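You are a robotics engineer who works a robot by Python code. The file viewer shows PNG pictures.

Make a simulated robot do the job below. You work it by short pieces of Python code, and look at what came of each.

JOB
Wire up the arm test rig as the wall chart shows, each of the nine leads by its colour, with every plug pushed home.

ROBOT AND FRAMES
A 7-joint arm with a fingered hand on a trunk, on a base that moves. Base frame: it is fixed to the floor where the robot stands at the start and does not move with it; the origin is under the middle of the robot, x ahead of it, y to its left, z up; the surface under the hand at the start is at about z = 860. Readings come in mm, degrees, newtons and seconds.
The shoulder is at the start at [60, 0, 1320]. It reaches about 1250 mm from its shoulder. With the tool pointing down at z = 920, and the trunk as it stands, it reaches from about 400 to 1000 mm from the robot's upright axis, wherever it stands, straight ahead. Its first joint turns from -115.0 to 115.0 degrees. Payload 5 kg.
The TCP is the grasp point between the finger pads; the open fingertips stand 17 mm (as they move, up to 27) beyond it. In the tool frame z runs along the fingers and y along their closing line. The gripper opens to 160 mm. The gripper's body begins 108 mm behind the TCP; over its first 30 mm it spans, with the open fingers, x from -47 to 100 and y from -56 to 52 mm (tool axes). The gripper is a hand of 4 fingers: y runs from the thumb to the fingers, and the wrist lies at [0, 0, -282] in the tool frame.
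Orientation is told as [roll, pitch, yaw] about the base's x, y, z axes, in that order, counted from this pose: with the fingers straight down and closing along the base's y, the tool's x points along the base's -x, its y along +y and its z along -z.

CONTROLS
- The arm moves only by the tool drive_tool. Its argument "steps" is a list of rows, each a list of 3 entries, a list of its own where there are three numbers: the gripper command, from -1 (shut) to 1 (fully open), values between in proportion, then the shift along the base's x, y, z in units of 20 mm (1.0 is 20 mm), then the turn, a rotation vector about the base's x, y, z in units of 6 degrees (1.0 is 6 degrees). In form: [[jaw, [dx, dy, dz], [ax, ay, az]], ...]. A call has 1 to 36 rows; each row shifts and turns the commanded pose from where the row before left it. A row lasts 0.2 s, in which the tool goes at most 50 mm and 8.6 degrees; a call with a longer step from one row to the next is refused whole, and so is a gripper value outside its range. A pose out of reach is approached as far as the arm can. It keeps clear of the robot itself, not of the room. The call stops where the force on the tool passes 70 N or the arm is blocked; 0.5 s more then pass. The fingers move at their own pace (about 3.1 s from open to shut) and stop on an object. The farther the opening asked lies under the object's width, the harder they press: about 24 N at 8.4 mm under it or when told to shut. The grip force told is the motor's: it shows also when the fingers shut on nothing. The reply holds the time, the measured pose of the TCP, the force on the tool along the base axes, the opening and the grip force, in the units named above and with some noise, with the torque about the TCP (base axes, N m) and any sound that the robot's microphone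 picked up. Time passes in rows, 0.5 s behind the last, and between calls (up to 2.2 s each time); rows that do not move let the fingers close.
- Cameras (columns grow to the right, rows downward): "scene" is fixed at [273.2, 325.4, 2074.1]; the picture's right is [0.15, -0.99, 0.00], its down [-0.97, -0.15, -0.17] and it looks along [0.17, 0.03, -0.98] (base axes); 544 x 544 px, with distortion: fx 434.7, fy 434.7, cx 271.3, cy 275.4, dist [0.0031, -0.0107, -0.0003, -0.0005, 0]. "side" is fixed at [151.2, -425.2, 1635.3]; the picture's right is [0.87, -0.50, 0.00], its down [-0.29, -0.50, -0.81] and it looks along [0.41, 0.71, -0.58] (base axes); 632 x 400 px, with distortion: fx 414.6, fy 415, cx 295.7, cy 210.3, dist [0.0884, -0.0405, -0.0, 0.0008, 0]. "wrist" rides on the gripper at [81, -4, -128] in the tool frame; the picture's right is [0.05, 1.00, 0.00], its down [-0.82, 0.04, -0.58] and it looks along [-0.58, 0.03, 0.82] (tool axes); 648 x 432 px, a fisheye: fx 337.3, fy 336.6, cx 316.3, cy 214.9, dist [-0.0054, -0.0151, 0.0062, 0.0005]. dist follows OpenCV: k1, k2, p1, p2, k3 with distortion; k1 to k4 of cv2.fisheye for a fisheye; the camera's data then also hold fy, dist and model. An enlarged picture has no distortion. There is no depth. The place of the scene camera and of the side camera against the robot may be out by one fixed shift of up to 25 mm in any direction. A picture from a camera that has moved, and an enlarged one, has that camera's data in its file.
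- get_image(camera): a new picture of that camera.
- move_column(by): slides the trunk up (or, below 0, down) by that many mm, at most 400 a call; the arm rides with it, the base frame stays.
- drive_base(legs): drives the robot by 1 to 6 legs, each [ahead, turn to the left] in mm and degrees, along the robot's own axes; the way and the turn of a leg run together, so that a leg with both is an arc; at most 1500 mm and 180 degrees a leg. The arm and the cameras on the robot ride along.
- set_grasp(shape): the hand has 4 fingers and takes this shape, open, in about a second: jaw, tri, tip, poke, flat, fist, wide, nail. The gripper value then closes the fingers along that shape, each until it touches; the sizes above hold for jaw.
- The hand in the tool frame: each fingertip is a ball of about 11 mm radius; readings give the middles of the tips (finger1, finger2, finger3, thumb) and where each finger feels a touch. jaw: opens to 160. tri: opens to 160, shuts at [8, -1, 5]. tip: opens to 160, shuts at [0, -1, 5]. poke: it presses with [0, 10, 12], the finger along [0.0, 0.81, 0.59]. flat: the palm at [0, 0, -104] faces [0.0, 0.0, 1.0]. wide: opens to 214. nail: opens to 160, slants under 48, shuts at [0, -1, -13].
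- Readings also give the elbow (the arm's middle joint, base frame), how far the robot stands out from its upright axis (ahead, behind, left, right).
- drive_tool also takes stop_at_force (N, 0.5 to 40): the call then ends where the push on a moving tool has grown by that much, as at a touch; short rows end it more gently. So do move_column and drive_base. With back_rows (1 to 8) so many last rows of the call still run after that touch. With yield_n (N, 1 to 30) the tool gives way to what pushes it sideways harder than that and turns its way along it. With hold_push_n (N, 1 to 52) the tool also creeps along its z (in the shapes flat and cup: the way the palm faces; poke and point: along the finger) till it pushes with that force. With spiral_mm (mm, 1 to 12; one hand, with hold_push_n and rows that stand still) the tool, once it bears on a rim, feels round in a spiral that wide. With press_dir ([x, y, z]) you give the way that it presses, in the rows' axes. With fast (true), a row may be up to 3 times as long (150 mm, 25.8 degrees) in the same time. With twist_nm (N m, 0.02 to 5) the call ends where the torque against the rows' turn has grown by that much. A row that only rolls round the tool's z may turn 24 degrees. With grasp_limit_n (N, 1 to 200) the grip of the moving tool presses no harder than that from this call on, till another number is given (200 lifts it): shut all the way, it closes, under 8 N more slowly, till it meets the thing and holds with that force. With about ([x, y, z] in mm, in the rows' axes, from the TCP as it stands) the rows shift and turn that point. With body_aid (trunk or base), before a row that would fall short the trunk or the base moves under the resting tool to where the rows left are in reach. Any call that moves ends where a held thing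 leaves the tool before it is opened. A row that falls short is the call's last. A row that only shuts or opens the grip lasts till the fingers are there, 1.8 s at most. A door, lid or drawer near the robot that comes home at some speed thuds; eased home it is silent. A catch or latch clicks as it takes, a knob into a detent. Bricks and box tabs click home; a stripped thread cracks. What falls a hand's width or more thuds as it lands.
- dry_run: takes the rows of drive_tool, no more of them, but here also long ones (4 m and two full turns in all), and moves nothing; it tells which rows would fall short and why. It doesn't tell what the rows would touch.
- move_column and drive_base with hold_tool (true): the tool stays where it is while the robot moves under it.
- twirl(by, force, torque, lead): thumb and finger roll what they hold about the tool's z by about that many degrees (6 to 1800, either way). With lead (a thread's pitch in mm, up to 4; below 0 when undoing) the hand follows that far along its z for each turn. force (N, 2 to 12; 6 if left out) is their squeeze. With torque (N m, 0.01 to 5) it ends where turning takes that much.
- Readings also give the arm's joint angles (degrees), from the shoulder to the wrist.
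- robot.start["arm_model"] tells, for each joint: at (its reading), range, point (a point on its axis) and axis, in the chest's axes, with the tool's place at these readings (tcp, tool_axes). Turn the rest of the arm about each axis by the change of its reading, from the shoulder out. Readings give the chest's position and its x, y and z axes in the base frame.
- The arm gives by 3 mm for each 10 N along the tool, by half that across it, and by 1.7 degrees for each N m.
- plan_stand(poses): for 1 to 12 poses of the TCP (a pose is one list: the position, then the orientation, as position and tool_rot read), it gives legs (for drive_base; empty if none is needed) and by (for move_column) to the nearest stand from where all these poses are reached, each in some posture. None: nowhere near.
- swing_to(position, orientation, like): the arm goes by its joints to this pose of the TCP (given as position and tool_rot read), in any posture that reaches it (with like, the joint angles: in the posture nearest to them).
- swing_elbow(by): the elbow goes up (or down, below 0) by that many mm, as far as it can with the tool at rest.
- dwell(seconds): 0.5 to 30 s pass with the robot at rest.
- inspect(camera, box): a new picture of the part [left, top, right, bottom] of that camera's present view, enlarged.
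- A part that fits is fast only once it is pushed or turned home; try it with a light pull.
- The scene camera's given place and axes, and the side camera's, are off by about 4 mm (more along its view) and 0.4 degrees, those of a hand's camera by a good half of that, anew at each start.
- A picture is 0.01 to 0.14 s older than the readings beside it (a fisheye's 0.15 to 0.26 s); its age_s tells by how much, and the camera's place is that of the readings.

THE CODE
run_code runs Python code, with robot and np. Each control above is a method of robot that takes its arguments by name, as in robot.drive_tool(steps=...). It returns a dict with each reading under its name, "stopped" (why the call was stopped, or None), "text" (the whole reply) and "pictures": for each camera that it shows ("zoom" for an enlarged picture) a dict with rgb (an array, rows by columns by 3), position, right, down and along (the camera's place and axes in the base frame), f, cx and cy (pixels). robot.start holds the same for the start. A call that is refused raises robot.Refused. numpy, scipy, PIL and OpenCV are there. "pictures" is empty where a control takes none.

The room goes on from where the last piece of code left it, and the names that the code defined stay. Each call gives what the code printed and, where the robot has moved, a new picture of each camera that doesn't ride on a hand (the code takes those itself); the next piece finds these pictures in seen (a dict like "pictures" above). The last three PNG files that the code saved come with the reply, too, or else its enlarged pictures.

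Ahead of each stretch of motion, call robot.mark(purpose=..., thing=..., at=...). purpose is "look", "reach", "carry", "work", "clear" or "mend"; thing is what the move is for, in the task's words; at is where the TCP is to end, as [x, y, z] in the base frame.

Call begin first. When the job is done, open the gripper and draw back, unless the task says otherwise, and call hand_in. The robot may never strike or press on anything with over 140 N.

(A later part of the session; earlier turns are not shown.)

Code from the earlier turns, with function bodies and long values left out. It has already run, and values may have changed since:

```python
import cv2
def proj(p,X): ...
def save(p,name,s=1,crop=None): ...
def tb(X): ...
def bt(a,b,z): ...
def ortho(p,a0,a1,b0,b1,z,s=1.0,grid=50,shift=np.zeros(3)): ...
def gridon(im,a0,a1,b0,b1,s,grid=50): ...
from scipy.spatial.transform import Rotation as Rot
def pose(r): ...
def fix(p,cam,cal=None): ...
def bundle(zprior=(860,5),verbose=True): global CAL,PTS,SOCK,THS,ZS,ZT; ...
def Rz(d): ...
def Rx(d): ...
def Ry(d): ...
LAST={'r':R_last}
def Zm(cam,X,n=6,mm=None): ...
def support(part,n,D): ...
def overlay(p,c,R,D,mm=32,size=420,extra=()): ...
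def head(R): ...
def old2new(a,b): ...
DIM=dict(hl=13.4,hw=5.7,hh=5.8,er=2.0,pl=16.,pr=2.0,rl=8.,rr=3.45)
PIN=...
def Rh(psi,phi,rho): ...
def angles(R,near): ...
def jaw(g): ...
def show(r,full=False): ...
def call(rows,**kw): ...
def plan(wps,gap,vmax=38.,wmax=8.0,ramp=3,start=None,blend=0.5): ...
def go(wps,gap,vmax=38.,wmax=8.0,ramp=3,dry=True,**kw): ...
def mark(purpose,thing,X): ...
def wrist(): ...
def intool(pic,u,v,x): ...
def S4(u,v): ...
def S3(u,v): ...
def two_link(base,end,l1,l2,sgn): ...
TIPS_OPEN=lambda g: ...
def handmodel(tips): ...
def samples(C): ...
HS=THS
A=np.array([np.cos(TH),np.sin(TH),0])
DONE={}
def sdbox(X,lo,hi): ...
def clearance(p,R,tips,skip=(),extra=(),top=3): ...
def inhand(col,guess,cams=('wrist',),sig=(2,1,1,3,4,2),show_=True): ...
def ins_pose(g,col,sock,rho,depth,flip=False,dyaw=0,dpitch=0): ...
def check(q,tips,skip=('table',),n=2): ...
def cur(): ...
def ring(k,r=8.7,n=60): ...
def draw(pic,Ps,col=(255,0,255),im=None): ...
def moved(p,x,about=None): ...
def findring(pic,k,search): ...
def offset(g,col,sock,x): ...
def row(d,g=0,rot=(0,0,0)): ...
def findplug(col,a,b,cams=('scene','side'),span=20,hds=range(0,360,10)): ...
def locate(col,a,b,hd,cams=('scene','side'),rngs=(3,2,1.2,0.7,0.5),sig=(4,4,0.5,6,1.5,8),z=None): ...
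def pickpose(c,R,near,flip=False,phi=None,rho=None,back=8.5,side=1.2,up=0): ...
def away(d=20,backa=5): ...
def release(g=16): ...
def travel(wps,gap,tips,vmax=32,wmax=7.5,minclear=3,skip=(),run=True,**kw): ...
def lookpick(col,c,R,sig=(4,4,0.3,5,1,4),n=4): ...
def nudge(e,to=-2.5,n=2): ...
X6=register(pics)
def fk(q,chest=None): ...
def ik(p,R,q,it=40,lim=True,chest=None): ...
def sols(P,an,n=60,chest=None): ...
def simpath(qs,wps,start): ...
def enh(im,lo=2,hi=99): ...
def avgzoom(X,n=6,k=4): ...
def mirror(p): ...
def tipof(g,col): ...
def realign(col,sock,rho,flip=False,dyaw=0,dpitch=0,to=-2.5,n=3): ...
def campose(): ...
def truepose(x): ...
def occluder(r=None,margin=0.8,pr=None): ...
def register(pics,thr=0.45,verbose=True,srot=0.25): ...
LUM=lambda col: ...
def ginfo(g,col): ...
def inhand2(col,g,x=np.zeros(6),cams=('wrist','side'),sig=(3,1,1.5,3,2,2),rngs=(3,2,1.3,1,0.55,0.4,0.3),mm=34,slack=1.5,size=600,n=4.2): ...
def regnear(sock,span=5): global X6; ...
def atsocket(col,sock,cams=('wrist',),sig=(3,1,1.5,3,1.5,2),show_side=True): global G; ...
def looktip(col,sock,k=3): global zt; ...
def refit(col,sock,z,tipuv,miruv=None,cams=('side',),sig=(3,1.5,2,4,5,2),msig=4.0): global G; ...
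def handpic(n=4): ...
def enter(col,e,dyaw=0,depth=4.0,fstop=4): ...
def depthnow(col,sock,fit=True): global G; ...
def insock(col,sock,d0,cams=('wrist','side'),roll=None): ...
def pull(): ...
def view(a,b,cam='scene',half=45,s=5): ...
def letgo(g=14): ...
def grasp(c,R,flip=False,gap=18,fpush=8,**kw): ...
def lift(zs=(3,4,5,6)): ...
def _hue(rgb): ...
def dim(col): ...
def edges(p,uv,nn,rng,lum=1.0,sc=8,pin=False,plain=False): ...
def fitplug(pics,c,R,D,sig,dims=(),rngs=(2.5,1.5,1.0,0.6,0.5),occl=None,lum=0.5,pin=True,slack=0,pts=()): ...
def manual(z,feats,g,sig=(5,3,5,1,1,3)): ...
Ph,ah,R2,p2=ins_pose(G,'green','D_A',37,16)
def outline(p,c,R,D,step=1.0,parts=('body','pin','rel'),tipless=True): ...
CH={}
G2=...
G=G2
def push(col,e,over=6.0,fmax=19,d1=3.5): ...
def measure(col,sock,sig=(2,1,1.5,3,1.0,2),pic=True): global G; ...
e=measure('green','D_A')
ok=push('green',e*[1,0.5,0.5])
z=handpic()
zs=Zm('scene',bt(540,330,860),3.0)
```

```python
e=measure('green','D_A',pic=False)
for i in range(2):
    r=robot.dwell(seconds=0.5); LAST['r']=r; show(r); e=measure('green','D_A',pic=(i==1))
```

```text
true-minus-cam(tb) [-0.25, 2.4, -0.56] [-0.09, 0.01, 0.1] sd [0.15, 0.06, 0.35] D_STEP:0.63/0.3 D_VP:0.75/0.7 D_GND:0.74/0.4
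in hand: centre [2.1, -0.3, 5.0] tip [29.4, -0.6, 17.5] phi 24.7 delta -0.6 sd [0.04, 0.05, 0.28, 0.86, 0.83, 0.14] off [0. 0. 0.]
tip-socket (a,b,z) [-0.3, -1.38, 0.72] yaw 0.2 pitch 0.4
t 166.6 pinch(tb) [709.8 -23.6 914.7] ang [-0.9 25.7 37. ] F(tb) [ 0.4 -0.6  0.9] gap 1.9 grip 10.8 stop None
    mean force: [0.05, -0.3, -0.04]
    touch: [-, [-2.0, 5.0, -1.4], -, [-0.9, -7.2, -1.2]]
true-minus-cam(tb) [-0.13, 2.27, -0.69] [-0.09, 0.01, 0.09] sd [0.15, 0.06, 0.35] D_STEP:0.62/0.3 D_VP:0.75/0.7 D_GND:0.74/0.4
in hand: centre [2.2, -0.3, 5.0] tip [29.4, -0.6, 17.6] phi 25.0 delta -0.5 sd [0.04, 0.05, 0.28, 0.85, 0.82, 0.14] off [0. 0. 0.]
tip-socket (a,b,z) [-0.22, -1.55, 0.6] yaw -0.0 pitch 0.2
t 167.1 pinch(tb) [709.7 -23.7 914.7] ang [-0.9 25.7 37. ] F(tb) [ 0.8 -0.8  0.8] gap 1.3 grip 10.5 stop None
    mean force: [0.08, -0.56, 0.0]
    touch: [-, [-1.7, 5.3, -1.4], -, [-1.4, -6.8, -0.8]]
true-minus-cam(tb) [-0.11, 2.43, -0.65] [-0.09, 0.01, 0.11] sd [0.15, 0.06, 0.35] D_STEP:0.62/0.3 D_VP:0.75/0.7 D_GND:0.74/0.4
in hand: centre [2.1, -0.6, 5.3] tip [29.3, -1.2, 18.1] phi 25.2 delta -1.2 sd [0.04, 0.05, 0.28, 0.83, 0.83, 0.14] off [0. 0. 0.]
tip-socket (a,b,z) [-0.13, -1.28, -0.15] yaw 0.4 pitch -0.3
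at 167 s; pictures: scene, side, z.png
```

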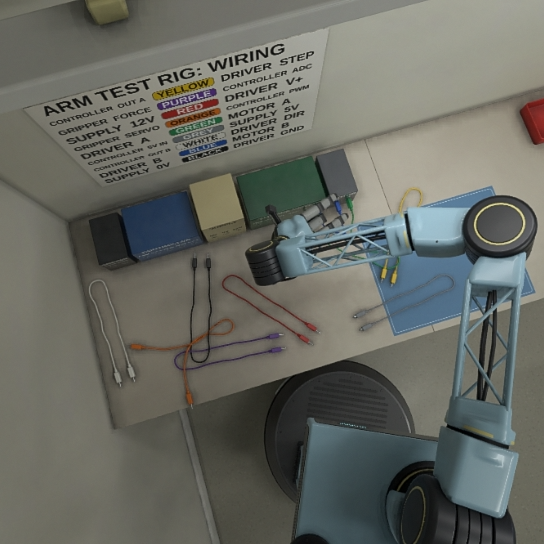

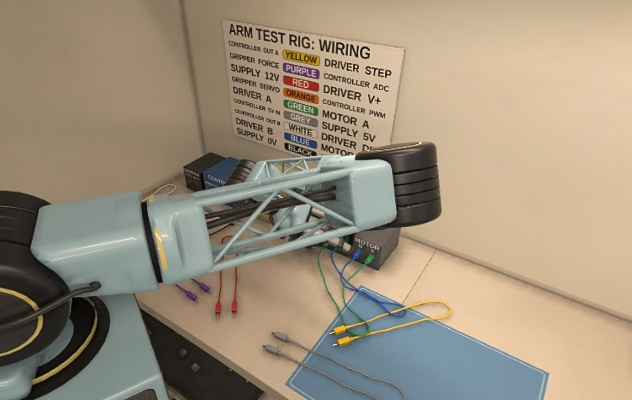

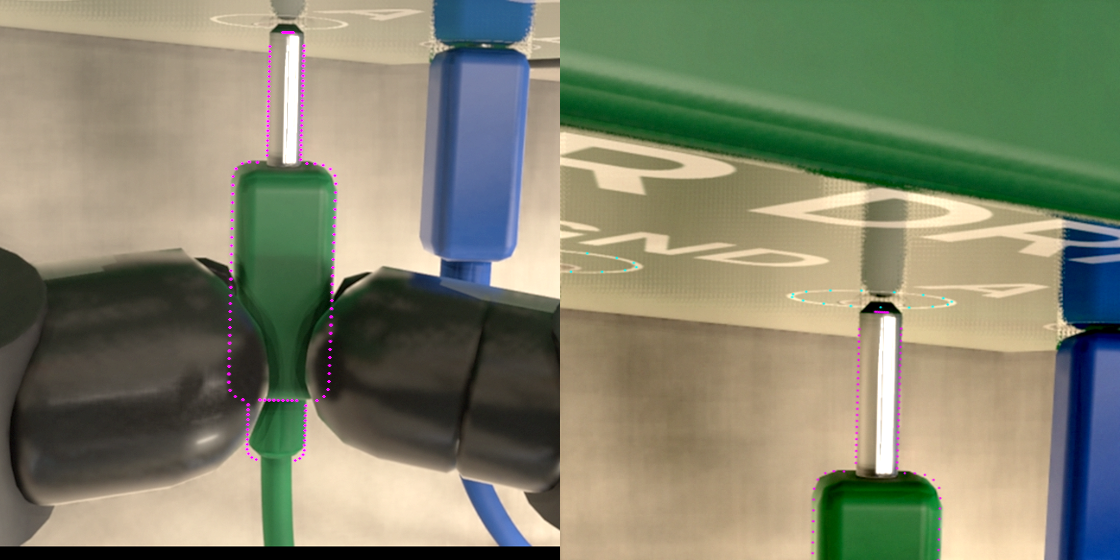

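```python
import inspect as _i
show(LAST['r']); print(LAST['r']['fingertips'])
e=measure('green','D_A')
zz=Zm('side',SOCK['D_A'],6); save(enh(zz['rgb']),'s.png',1)
```

```text
t 167.1 pinch(tb) [709.7 -23.7 914.7] ang [-0.9 25.7 37. ] F(tb) [ 0.8 -0.8  0.8] gap 1.3 grip 10.5 stop None
    mean force: [0.08, -0.56, 0.0]
    touch: [-, [-1.7, 5.3, -1.4], -, [-1.4, -6.8, -0.8]]
[[30.5, 94.8, 5.3], [0.5, 12.0, -11.0], [-30.0, 94.0, 3.9], [0.3, -14.4, -13.9]]
true-minus-cam(tb) [-0.11, 2.42, -0.65] [-0.09, 0.01, 0.11] sd [0.15, 0.06, 0.35] D_STEP:0.62/0.3 D_VP:0.75/0.7 D_GND:0.74/0.4
in hand: centre [2.2, -0.5, 5.1] tip [29.3, -1.1, 17.9] phi 25.3 delta -1.2 sd [0.04, 0.04, 0.28, 0.66, 0.85, 0.14] off [0. 0. 0.]
tip-socket (a,b,z) [-0.19, -1.21, 0.01] yaw 0.4 pitch -0.4
at 167 s; pictures: z.png, s.png
```

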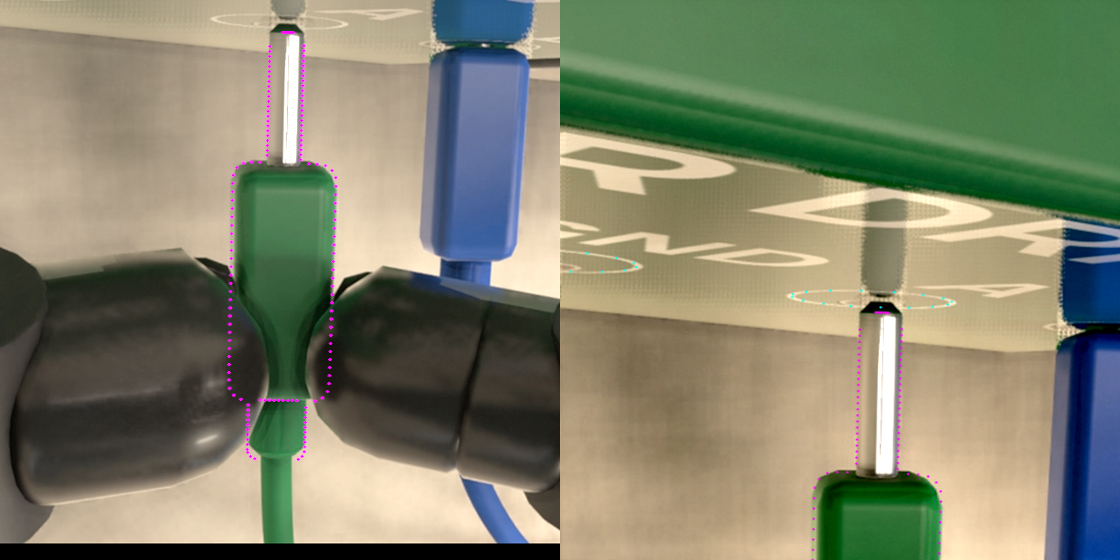

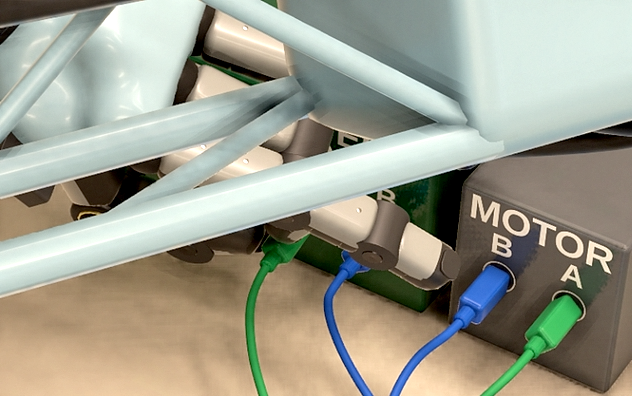

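```python
mark('work','green plug into DRIVER A',cur()[0]+bt(22,1.2,0))
r=nudge(e,to=-1.0,n=2)
e=measure('green','D_A')
```

```text
t 167.5 pinch(tb) [708.9 -24.  913. ] ang [-0.9 25.7 37. ] F(tb) [ 1.  -0.2 -1.2] gap 1.3 grip 11.1 stop None
    touch: [-, [-1.6, 4.6, -1.6], -, [-1.8, -6.8, -1.5]]
    joints allow a turn about the tool's z of: [80.0, -180.0]
true-minus-cam(tb) [0.6, 1.5, -2.52] [-0.12, 0.02, 0.08] sd [0.15, 0.06, 0.37] D_STEP:0.63/0.3 D_VP:0.76/0.9 D_GND:0.74/0.4
in hand: centre [2.2, -0.5, 5.0] tip [29.3, -1.2, 17.9] phi 25.3 delta -1.2 sd [0.04, 0.05, 0.26, 0.85, 0.79, 0.14] off [0. 0. 0.]
tip-socket (a,b,z) [-0.24, -1.19, 0.09] yaw 0.3 pitch -0.4
at 168 s; pictures: scene, side, z.png
```

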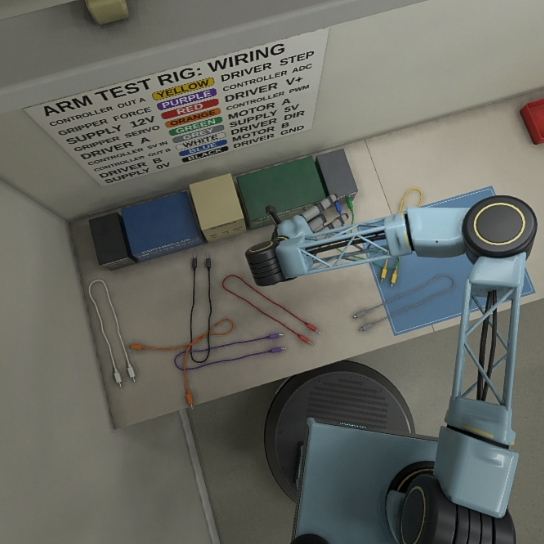

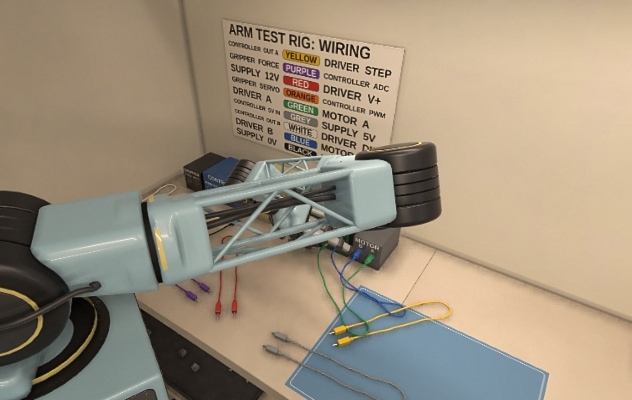

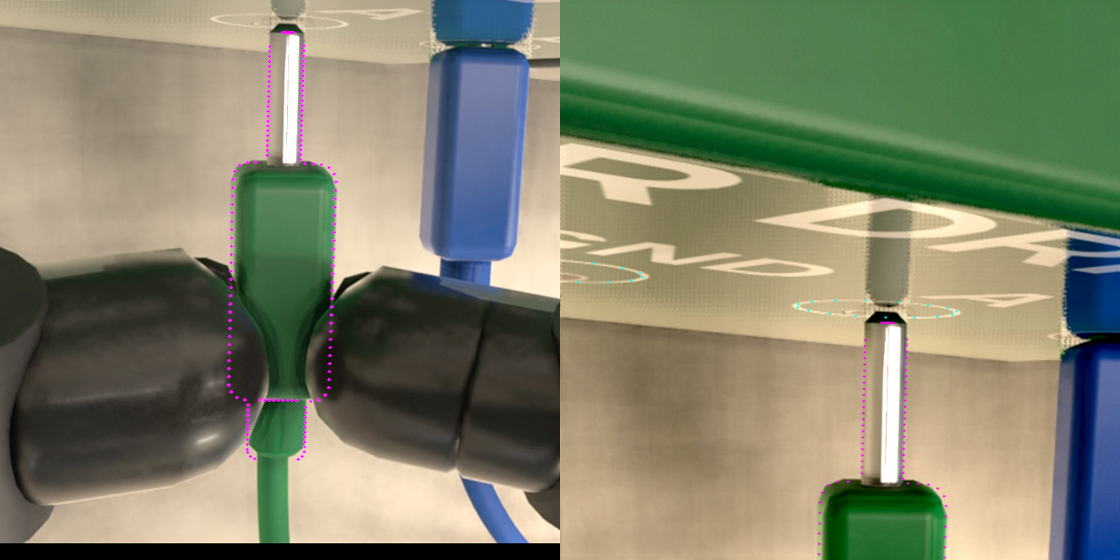

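```python
print(LAST['r']['text'])
e=measure('green','D_A')
g=robot.get_image(camera='wrist'); print(g['text'])
```

```text
time: 167.5
position: [659.8, 275.8, 904.4]
tool_rot: [39.9, 20.3, -139.5]
contact_force: [1.0, 0.2, -1.2]
wrist_torque: [0.0, 0.02, 0.04]
finger_gap: 1.3
grip_force: 11.1
shape: nail
fingertips: [[30.5, 94.8, 5.3], [0.5, 12.0, -11.0], [-30.0, 94.0, 3.9], [0.3, -14.4, -13.9]]
touch: [-, [-1.6, 4.6, -1.6], -, [-1.8, -6.8, -1.5]]
joint angles: [10.0, 89.8, 64.0, 113.7, 48.2, -98.2, -12.9]
elbow: [558.6, -51.2, 1303.1]
joints allow a turn about the tool's z of: [80.0, -180.0]
trunk travel left (down, up): [-673.0, 317.0]
robot x, y, heading: [1.9, 1.6, 0.3]
stands out: [731.0, 310.0, 428.0, 350.0]
chest position: [-0.5, 0.7, 1317.7]
chest axes: [[1.0, 0.0, -0.0001], [0.0, 1.0, -0.0001], [0.0001, 0.0001, 1.0]]
true-minus-cam(tb) [0.6, 1.5, -2.52] [-0.12, 0.02, 0.08] sd [0.15, 0.06, 0.37] D_STEP:0.63/0.3 D_VP:0.77/0.9 D_GND:0.74/0.4
in hand: centre [2.2, -0.5, 5.1] tip [29.3, -1.2, 17.9] phi 25.3 delta -1.2 sd [0.04, 0.04, 0.28, 0.66, 0.86, 0.14] off [0. 0. 0.]
tip-socket (a,b,z) [-0.24, -1.22, 0.03] yaw 0.3 pitch -0.4
taken
at 168 s; pictures: z.png
```

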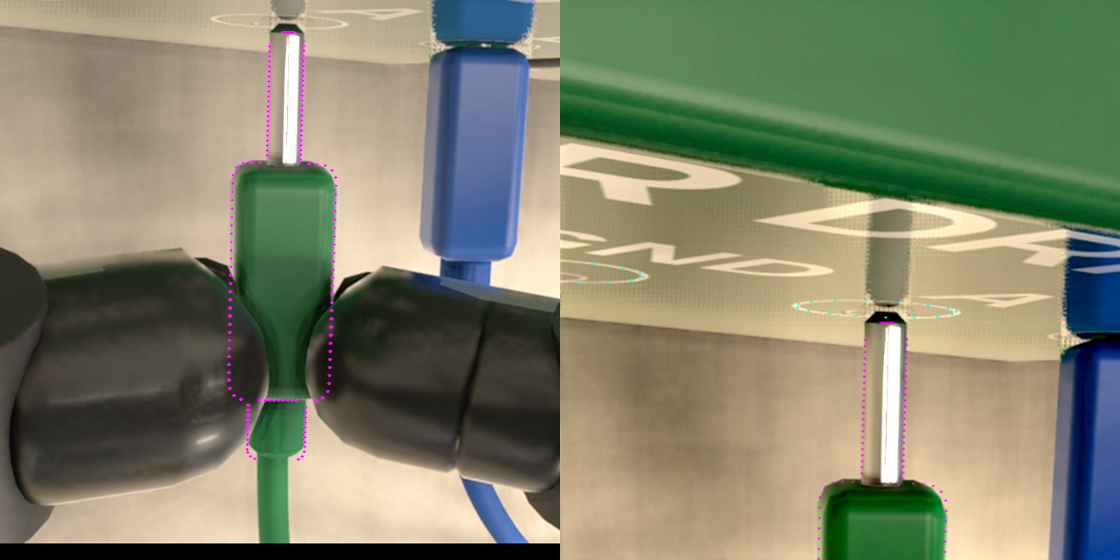

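```python
LOG=[]
def st(col,sock,d,n=1,**kw):
    r=call([row(np.array(d,float)/n)]*n,**kw); show(r); print('   q',r['joint angles'])
    e=measure(col,sock); LOG.append((sock,d,e.copy())); return e
e=st('green','D_A',(0,0.9,0))
```

```text
t 168.1 pinch(tb) [707.7 -20.3 914.7] ang [-0.9 25.7 37. ] F(tb) [-0.   0.1 -0.8] gap 1.3 grip 10.9 stop None
    touch: [-, [-2.3, 5.5, -1.1], -, [-0.3, -7.0, -0.7]]
    joints allow a turn about the tool's z of: [80.0, -180.0]
   q [9.8, 89.8, 64.0, 113.7, 48.3, -98.3, -12.7]
true-minus-cam(tb) [0.2, 1.91, -0.38] [-0.09, 0.01, 0.04] sd [0.11, 0.05, 0.25] D_STEP:0.67/0.3 D_VP:0.79/0.7 D_GND:0.77/0.4 D_A:0.59/0.1
in hand: centre [2.2, -0.5, 5.1] tip [29.3, -1.2, 17.9] phi 25.5 delta -1.2 sd [0.04, 0.04, 0.28, 0.66, 0.83, 0.14] off [0. 0. 0.]
tip-socket (a,b,z) [-1.55, 0.56, 0.56] yaw 0.3 pitch -0.5
at 168 s; pictures: scene, side, z.png
```

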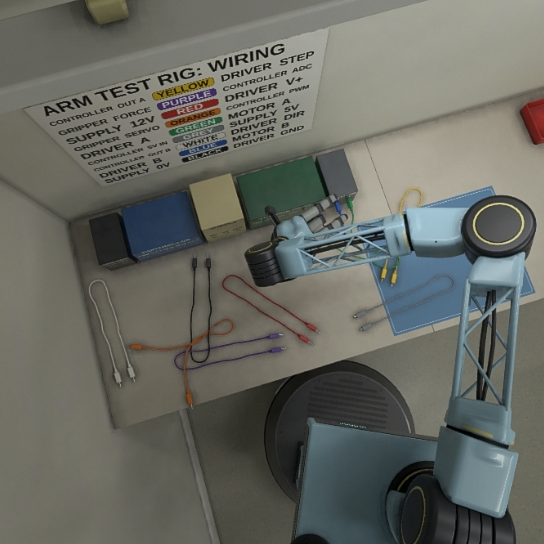

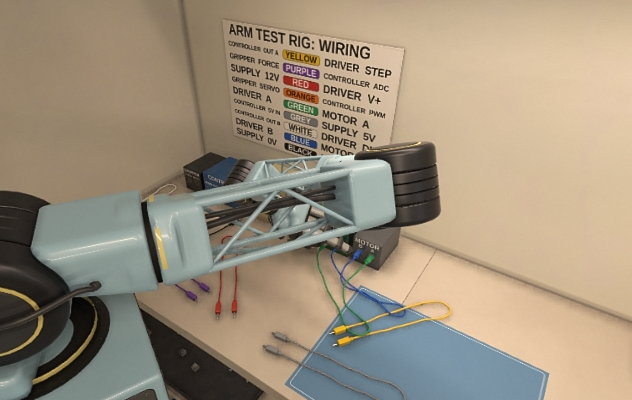

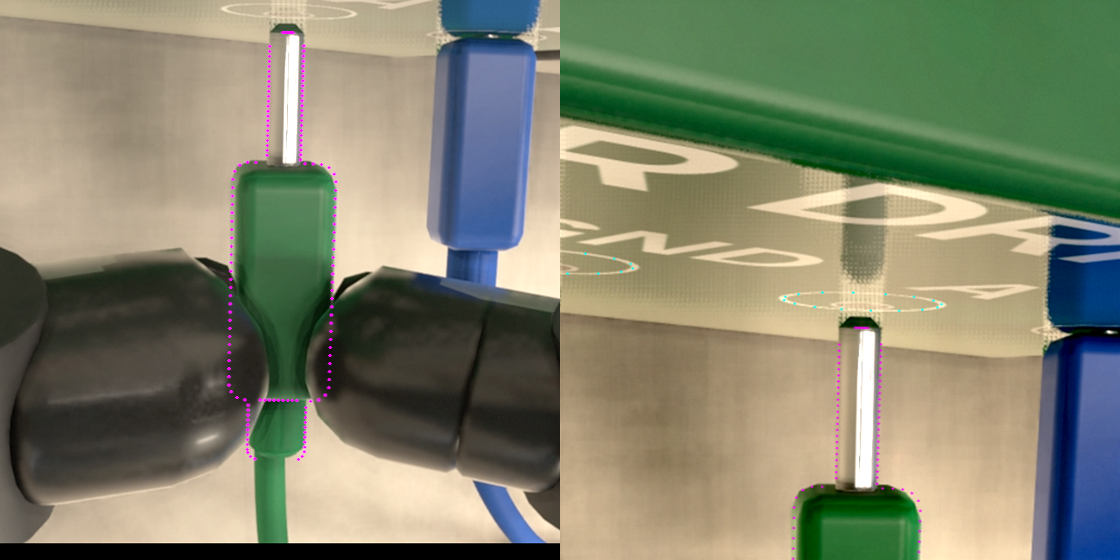

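```python
def settle(s=0.5):
    r=robot.dwell(seconds=s); LAST['r']=r; return r
r=settle(); show(r)
e=measure('green','D_A')
```

```text
t 168.6 pinch(tb) [707.7 -20.3 914.8] ang [-0.9 25.7 37. ] F(tb) [0.6 0.1 0.1] gap 1.3 grip 10.4 stop None
    mean force: [0.02, 0.09, -0.17]
    touch: [-, [-1.7, 5.8, -0.8], -, [-0.8, -6.9, -1.4]]
true-minus-cam(tb) [-0.12, 2.29, -1.15] [-0.1, 0.01, 0.03] sd [0.1, 0.05, 0.24] D_STEP:0.68/0.3 D_VP:0.79/0.7 D_GND:0.77/0.3 D_A:0.63/0.2
in hand: centre [2.2, -0.5, 5.1] tip [29.3, -1.2, 18.0] phi 25.5 delta -1.2 sd [0.04, 0.04, 0.28, 0.66, 0.84, 0.15] off [0. 0. 0.]
tip-socket (a,b,z) [-1.82, 0.97, -0.24] yaw 0.2 pitch -0.5
at 169 s; pictures: scene, side, z.png
```

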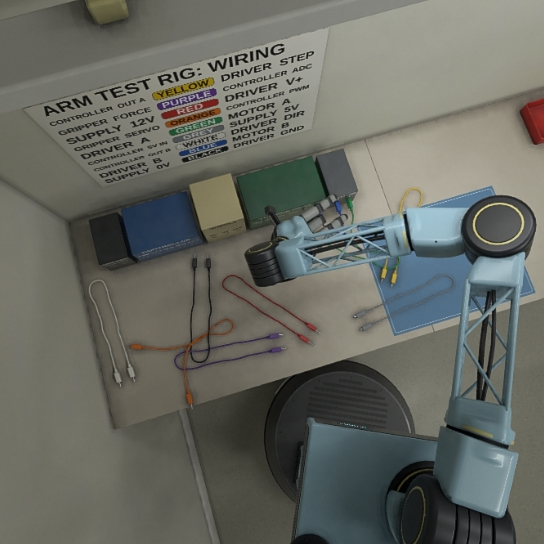

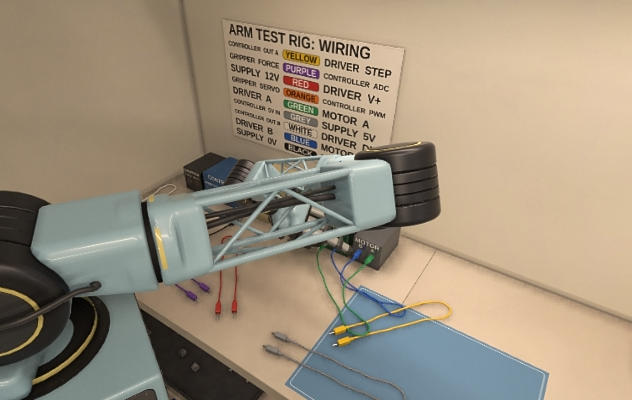

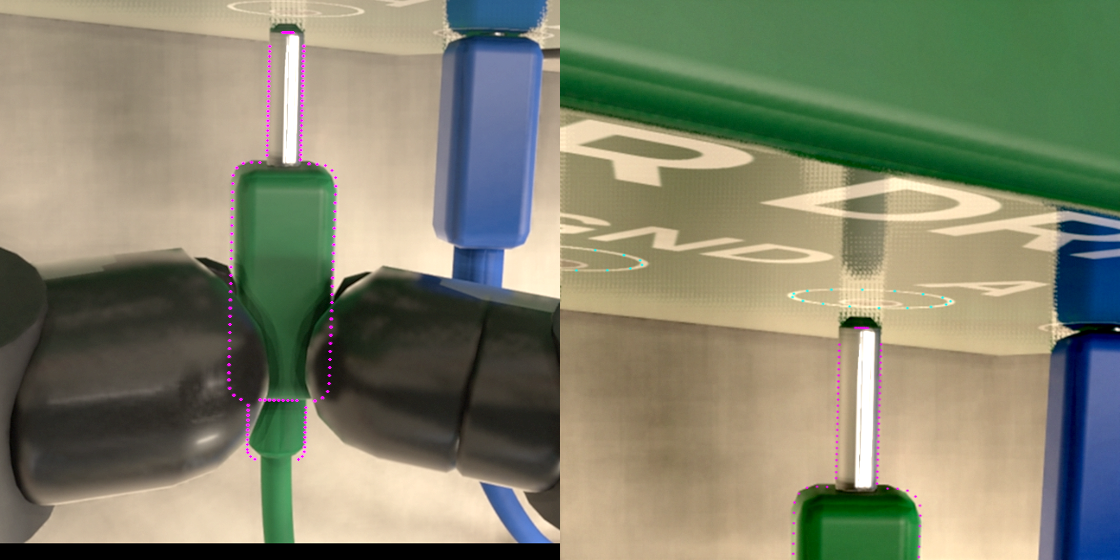

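```python
def push(col,e,over=6.0,fmax=19,d1=3.5):
    pl=PIN[col][0]; rows=[]
    d0=np.array([max(-1.8-e[0],0),-e[1],-e[2]]); k=2 if np.linalg.norm(d0)>3 else 1; rows+=[row(d0/k)]*k
    rest=d1-(e[0]+d0[0]); rows+=[row((0.9,0,0))]; rest-=0.9; k=int(np.ceil(rest/2.2)); rows+=[row((rest/k,0,0))]*k
    r=call(rows,stop_at_force=4); show(r)
    if r['stopped'] or tb(r['contact_force'])[0]<-3.0: print('   resistance at the mouth'); return False
    rem=pl-d1+over; k=int(np.ceil(rem/3))
    r=call([row((rem/k,0,0))]*k,stop_at_force=fmax); show(r)
    return 'snap' in r['text']
ok=push('green',e); print(ok)
z=handpic(3); save(enh(z['rgb']),'z.png',1)
```

```text
t 170.0 pinch(tb) [709.2 -21.1 915.5] ang [-0.7 25.7 37.1] F(tb) [ 0.1 -0.4 -0.3] gap 1.3 grip 14.4 stop stopped in row 4: the force on the tool changed by as much as was asked; the commanded pose now lies on the row's line, as far along as the tool got
    touch: [-, [-0.9, 5.4, -0.8], -, [-0.3, -6.8, -1.2]]
    joints allow a turn about the tool's z of: [80.0, -180.0]
    stopped in row 4: the force on the tool changed by as much as was asked; the commanded pose now lies on the row's line, as far along as the tool got
   resistance at the mouth
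False
at 170 s; pictures: scene, side, z.png
```

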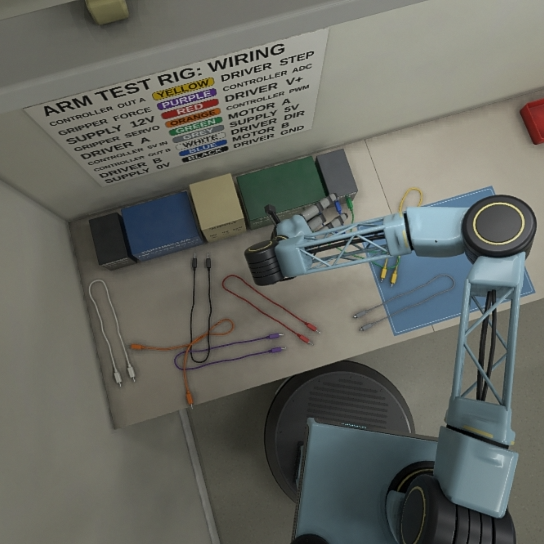

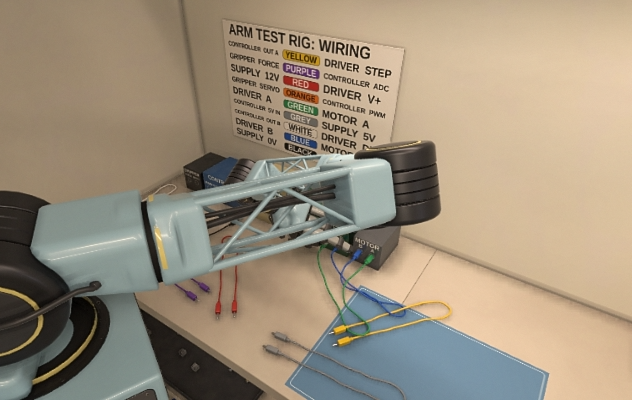

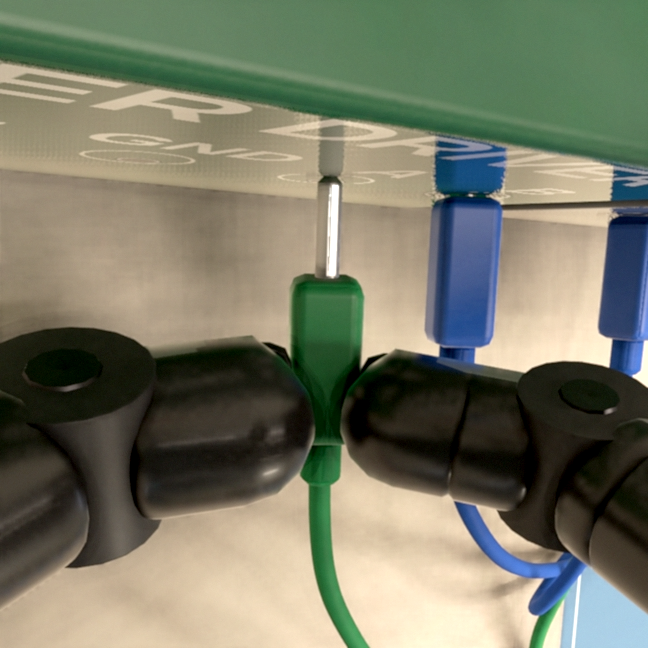

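```python
r=settle(); show(r)
e=measure('green','D_A')
zz=avgzoom(SOCK['D_A']-X6[:3],6,6)
u,v=proj(moved(zz,X6,campose()[0]),SOCK['D_A']); print(u,v)
im=enh(zz['rgb']); u=int(u);v=int(v)
save(np.ascontiguousarray(im[v-70:v+70,u-130:u+130]),'s.png',5)
```

```text
t 170.5 pinch(tb) [709.2 -21.  915.5] ang [-0.6 25.5 37. ] F(tb) [-1.2  1.2 -0.8] gap 1.9 grip 10.8 stop None
    mean force: [-0.87, -0.17, -0.48]
    touch: [-, [-0.6, 4.3, -1.3], -, [-1.0, -6.4, -1.1]]
true-minus-cam(tb) [1.56, 2.64, -1.17] [-0.09, 0.01, 0.05] sd [0.16, 0.06, 0.36] D_STEP:0.61/0.3 D_VP:0.74/0.8 D_GND:0.70/0.4
in hand: centre [1.9, -0.3, 5.3] tip [29.0, -0.5, 18.1] phi 25.3 delta -0.5 sd [0.04, 0.04, 0.26, 0.64, 0.8, 0.14] off [0. 0. 0.]
tip-socket (a,b,z) [0.3, -0.16, 1.19] yaw -0.2 pitch 0.1
327.1893587589452 343.3161931808109
at 170 s; pictures: scene, side, z.png, s.png
```

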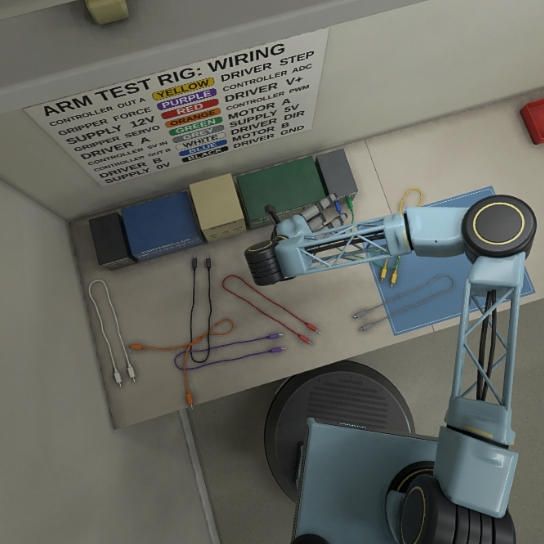

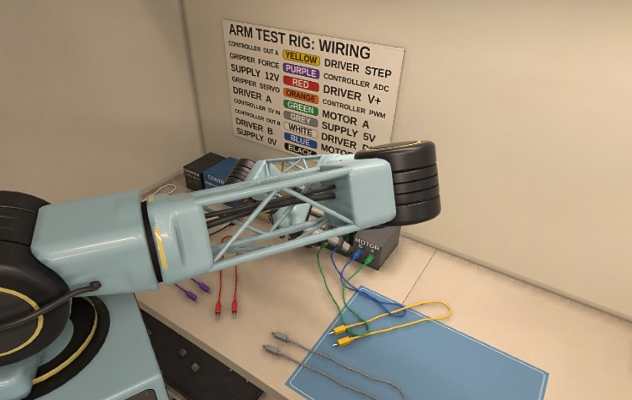

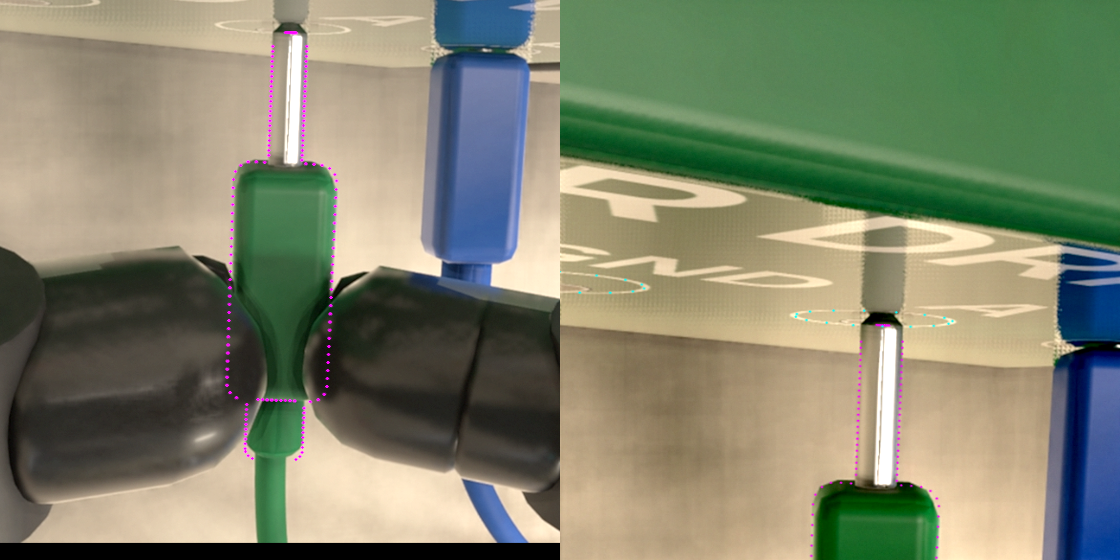

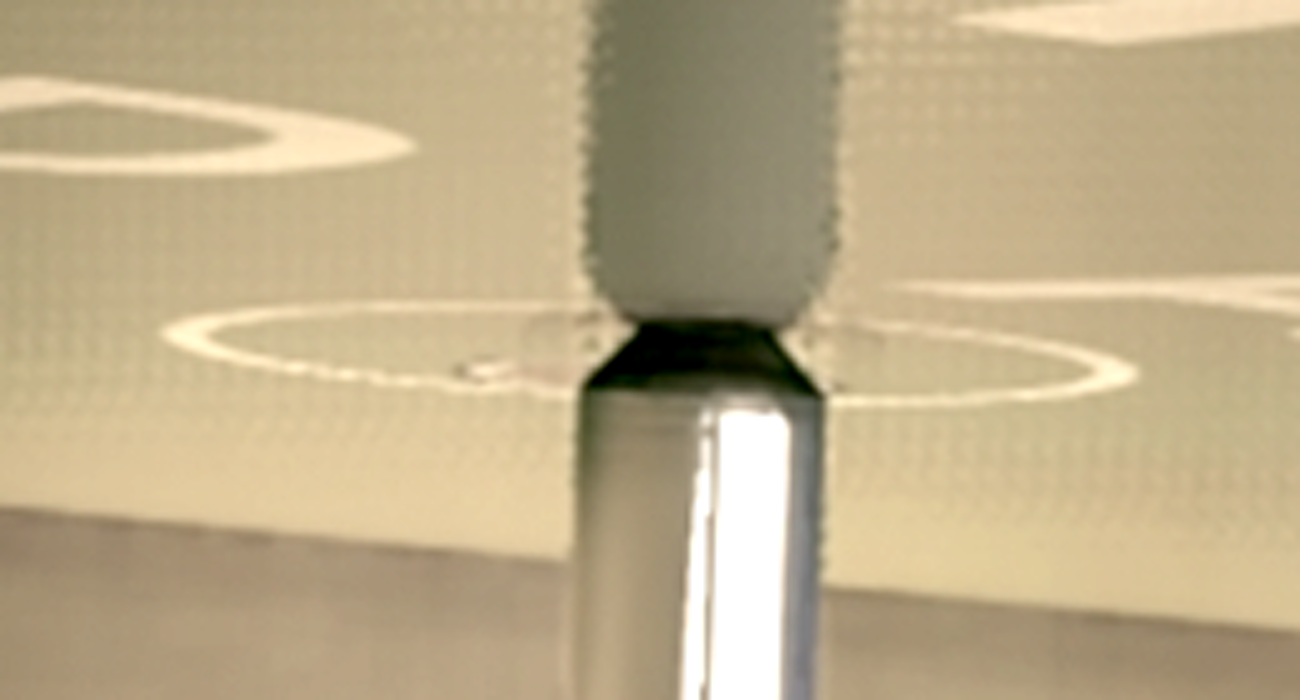

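```python
pt,Rt=truepose(X6); cg=pt+Rt@G[0]; Rg=Rt@G[1]
q=Zm('side',cg,6)
ims=[overlay(q,cg,Rg,dim('green'),mm=30,size=600)]
D=dim('blue'); cb=SOCK['D_B']-(D['hl']+0.3)*A
ims.append(overlay(q,cb,Rz(HS)@Rx(-37),D,mm=30,size=600))
save(np.hstack(ims),'z.png')
```

```text
at 170 s; pictures: z.png
```

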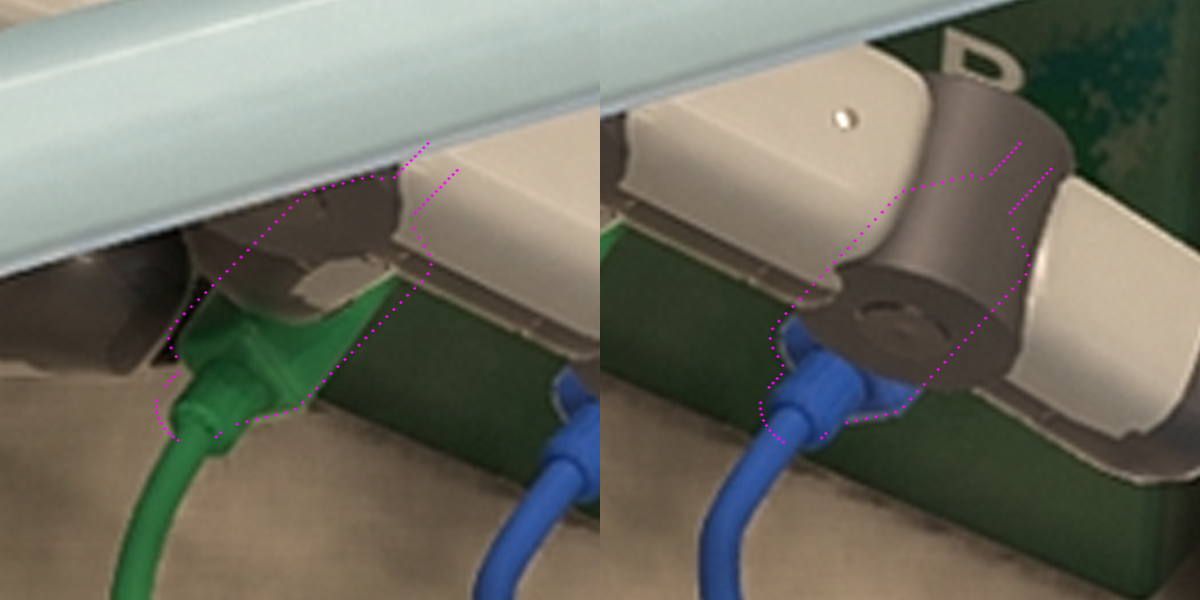

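```python
print(DIM)
for dphi in (0,-6):
    g=(G[0].copy(),G[1]@Ry(dphi))
    g2,ims,pics=inhand2('green',g,X6,cams=('wrist','side'),sig=(2,1,2,3,6,3),slack=0.3,size=500,rngs=(2.5,2,1.5,1,1,0.7,0.55,0.4))
    offset(g2,'green','D_A',X6)
save(np.hstack(ims),'z.png')
```

```text
{'hl': 14.0, 'hw': 6.0, 'hh': 6.0, 'er': 2.0, 'pl': 16.0, 'pr': 2.0, 'rl': 8.0, 'rr': 3.55}
in hand: centre [2.5, -0.3, 4.5] tip [31.3, -0.7, 13.0] phi 16.4 delta -0.7 sd [0.05, 0.04, 0.28, 0.96, 0.76, 0.14] off [0.2 0.1 0.3]
tip-socket (a,b,z) [0.16, 3.41, 5.55] yaw 5.4 pitch 7.0
in hand: centre [2.6, -0.4, 4.5] tip [31.4, -0.7, 12.8] phi 16.0 delta -0.8 sd [0.07, 0.04, 0.28, 0.96, 0.75, 0.12] off [0.2 0.1 0.3]
tip-socket (a,b,z) [0.15, 3.54, 5.69] yaw 5.6 pitch 7.3
at 170 s; pictures: z.png
```

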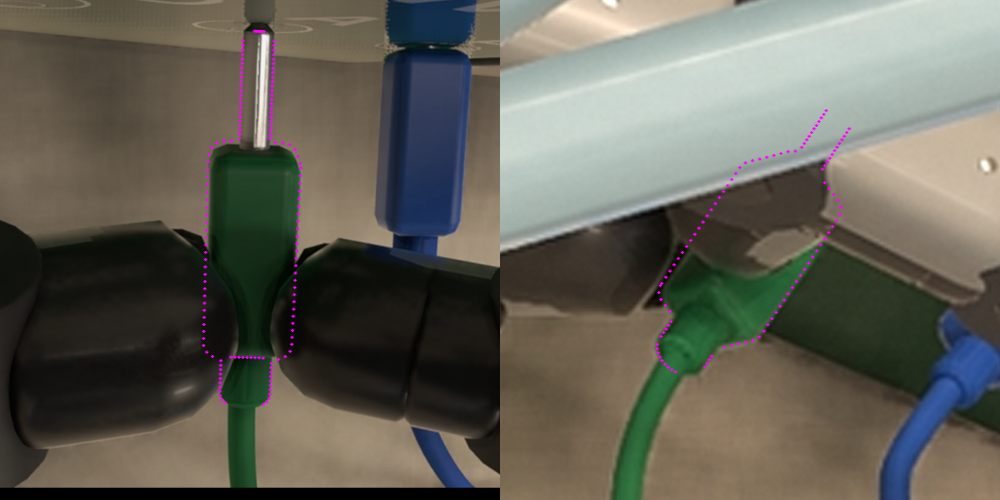

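```python
G=g2
for rho in (37,40,42):
  for dy,dp in ((0,0),(1.8,2.4),(3,4)):
    Ph,ah,Rh_,ph=ins_pose(G,'green','D_A',rho,16,False,dy,dp)
    print(rho,dy,dp,ah-[HS,0,0],clearance(ph,Rh_,LAST['r']['fingertips'],skip=('D_A',)))
```

```text
37 0 0 [-0.9 16.6 37. ] [(6.5, 'driver', 'f1d'), (10.7, 'motor', 'f1d'), (18.7, 'D_B', 'f2d')]
37 1.8 2.4 [-1.  19.6 37. ] [(6.4, 'driver', 'f1d'), (10.6, 'motor', 'f1d'), (16.8, 'D_B', 'f2d')]
37 3 4 [-1.  21.6 37. ] [(6.4, 'driver', 'f1d'), (10.5, 'motor', 'f1d'), (15.6, 'D_B', 'f2d')]
40 0 0 [-1.  16.7 40. ] [(7.4, 'driver', 'f1d'), (14.4, 'motor', 'f1d'), (19.7, 'D_B', 'f2d')]
40 1.8 2.4 [-1.2 19.8 40. ] [(7.3, 'driver', 'f1d'), (14.3, 'motor', 'f1d'), (18.0, 'D_B', 'f2d')]
40 3 4 [-1.4 21.9 40. ] [(7.2, 'driver', 'f1d'), (14.2, 'motor', 'f1d'), (16.8, 'D_B', 'f2d')]
42 0 0 [-1.  16.7 42. ] [(8.0, 'driver', 'f1d'), (17.0, 'motor', 'f1d'), (20.0, 'table', 'thm')]
42 1.8 2.4 [-1.4 20.  42. ] [(7.9, 'driver', 'f1d'), (16.9, 'motor', 'f1d'), (18.3, 'table', 'thm')]
42 3 4 [-1.6 22.1 42. ] [(7.9, 'driver', 'f1d'), (16.8, 'motor', 'f1d'), (17.1, 'table', 'thm')]
at 170 s; pictures: none, as the robot has not moved
```

```python
def realign(col,sock,rho,flip=False,dyaw=0,dpitch=0,to=-2.5,n=3,first=0):
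    P1,an1,R1,p1=ins_pose(G,col,sock,rho,to,flip,dyaw,dpitch); pt,Rt=truepose(X6)
    Ph,ah,Rh_,ph=ins_pose(G,col,sock,rho,PIN[col][0],flip,dyaw,dpitch); print('home clearance',clearance(ph,Rh_,LAST['r']['fingertips'],skip=(sock,)))
    rv=np.degrees(Rot.from_matrix(R1@Rt.T).as_rotvec()); d=p1-pt+first*A; print('turn',rv,'shift',tb(d))
    rows=([row((-first,0,0))] if first else [])+[[-1,(d/n/20).tolist(),(rv/n/6).tolist()]]*n
    r=call(rows+[row((0,0,0))]*2); show(r); return r
def measure(col,sock,sig=(2,1,2,3,5,2),cams=('wrist','side'),slack=0.4,rngs=(2.5,2,1.5,1,1,0.7,0.55,0.4)):
    global G
    ks,pics=regnear(sock,4)
    G,ims,_=inhand2(col,G,X6,cams=cams,sig=sig,size=480,slack=slack,rngs=rngs)
    e=offset(G,col,sock,X6)
    pt,Rt=truepose(X6); z=moved(avgzoom(SOCK[sock]-X6[:3]-3*A,6,3),X6,campose()[0]); D=dim(col)
    c=pt+Rt@G[0]; R=Rt@G[1]; u,v=proj(z,SOCK[sock]); k=2.4; M=np.array([[k,0,240-k*u],[0,k,240-k*v]])
    im=cv2.warpAffine(enh(z['rgb']),M,(480,480),flags=cv2.INTER_CUBIC)
    th=np.linspace(0,2*np.pi,14,endpoint=False); L=D['hl']+D['pl']; ch=CH.get(col,1.1)
    P=np.vstack([np.stack([0*th+L,(D['pr']-ch*0.85)*np.cos(th),(D['pr']-ch*0.85)*np.sin(th)],-1),np.stack([0*th+L-ch,D['pr']*np.cos(th),D['pr']*np.sin(th)],-1)])
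    for zz,cl,X in ((z,(255,0,255),c+P@R.T),(mirror(z),(255,0,0),c+P@R.T),(z,(0,255,255),ring(sock,7.6,16))):
        for q in proj(zz,X)*k+M[:,2]: cv2.circle(im,(int(q[0]*16),int(q[1]*16)),16,cl,-1,cv2.LINE_AA,4)
    measure.z=z
    save(np.hstack([enh(i) for i in ims]+[im]),'z.png')
    return e
r=realign('green','D_A',37,dyaw=0.9,dpitch=1.2,to=-2.0,n=3,first=1.5)
e=measure('green','D_A')
```

```text
home clearance [(6.5, 'driver', 'f1d'), (10.6, 'motor', 'f1d'), (17.8, 'D_B', 'f2d')]
turn [-2.4  5.6 -4.7] shift [-0.6 -0.8 -2.1]
t 172.1 pinch(tb) [708.7 -21.7 912.5] ang [-1.  18.1 36.8] F(tb) [-1.1 -0.6  0.2] gap 1.8 grip 11.0 stop None
    mean force: [0.15, 0.08, -0.62]
    touch: [-, [-0.9, 5.2, -1.8], -, [-1.0, -7.0, -0.5]]
    joints allow a turn about the tool's z of: [200.0, -170.0]
no rings
in hand: centre [0.7, -0.3, 7.1] tip [28.4, 0.3, 18.6] phi 22.6 delta 1.0 sd [0.11, 0.04, 0.32, 0.79, 0.98, 0.12] off [-0.3  0.3 -0.1]
tip-socket (a,b,z) [-0.92, -5.61, 7.75] yaw -2.6 pitch -2.9
at 172 s; pictures: scene, side, z.png
```

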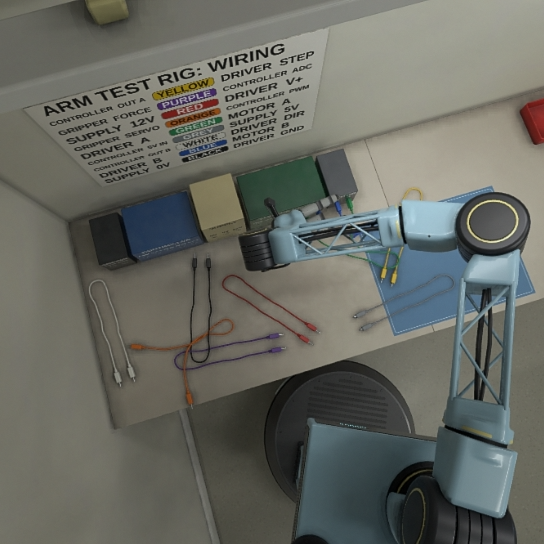

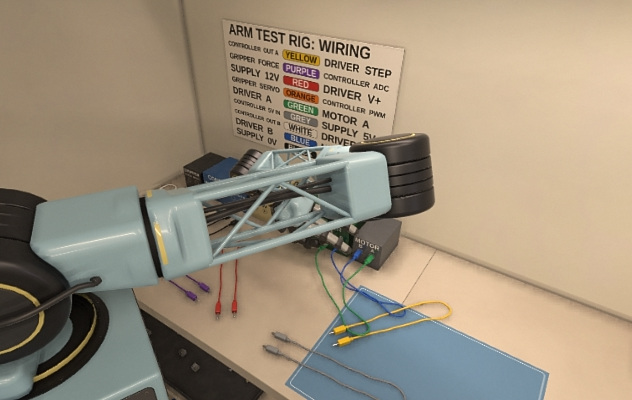

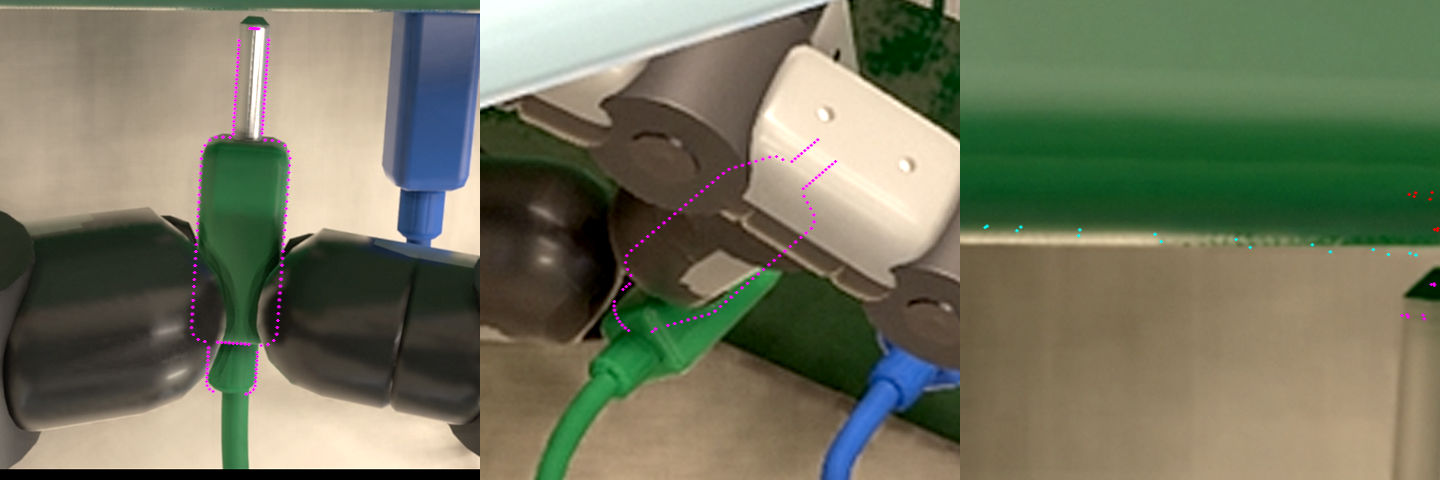

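```python
G=g2
p0,R0c=campose(); X6=np.r_[0,0,0,bt(-0.09,0.01,0.05)]
D=dim('blue'); cb=SOCK['D_B']-(D['hl']+0.3)*A
zb=moved(avgzoom(cb,4.2,2),X6,p0); qs=Zm('side',cb,6)
pt,Rt=truepose(X6)
c1,R1,_,sd=fitplug([zb],cb,Rz(HS)@Rx(-37),D,(3,3,3,8,1,1),rngs=(3,2,1.3,1,0.55,0.4),occl=occluder(pr=(pt,Rt)),pin=False,lum=LUM('blue'))
print('blue in wrist',tb(c1-cb),sd,Rot.from_matrix(Rz(-HS)@R1).as_euler('ZYX',degrees=True))
c2,R2,_,sd=fitplug([qs],cb,R1,D,(2,2,2,3,.5,.5),rngs=(2,1.3,1,0.55,0.4),occl=occluder(pr=(pt,Rt)),pin=False,lum=LUM('blue'))
print('blue in side',tb(c2-cb),sd)
ims=[overlay(zb,c1,R1,D,size=450),overlay(qs,c2,R2,D,size=450)]
g3,im3,_=inhand2('green',G,X6,cams=('wrist','side'),sig=(.5,.5,.3,1,1,1),slack=3,size=450,rngs=(3,2.5,2,1.5,1,1,0.7,0.55,0.4)); offg=fitplug.off.copy()
save(np.vstack([np.hstack(ims),np.hstack(im3)]),'z.png')
vw=cb-zb['position']; vw/=np.linalg.norm(vw); vs=cb-qs['position']; vs/=np.linalg.norm(vs)
Pw=np.eye(3)-np.outer(vw,vw); Ps=np.eye(3)-np.outer(vs,vs)
x=np.linalg.lstsq(np.vstack([Pw*2,Ps]),np.r_[2*Pw@(cb-c1),Ps@(offg-(c2-cb))],rcond=None); print(tb(x[0]),x[1])
X6[:3]=x[0]; offset(g3,'green','D_A',X6)
```

```text
blue in wrist [ -2.8 -11.1  -3.9] [0.1 0.2 0.8 1.  0.9 0.1] [ -0.   -0.5 -65.8]
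blue in side [ 0.  -0.6 -0.2] [1.3 1.5 0.3 2.6 0.5 0.5]
in hand: centre [2.5, -0.3, 4.6] tip [31.4, 0.1, 12.7] phi 15.7 delta 0.7 sd [0.06, 0.04, 0.21, 0.7, 0.46, 0.11] off [-0.4  3.   0.6]
[ 2.1  5.1 -1.8] [0.1]
tip-socket (a,b,z) [-1.73, 0.7, -0.39] yaw -0.2 pitch 2.4
at 172 s; pictures: z.png
```

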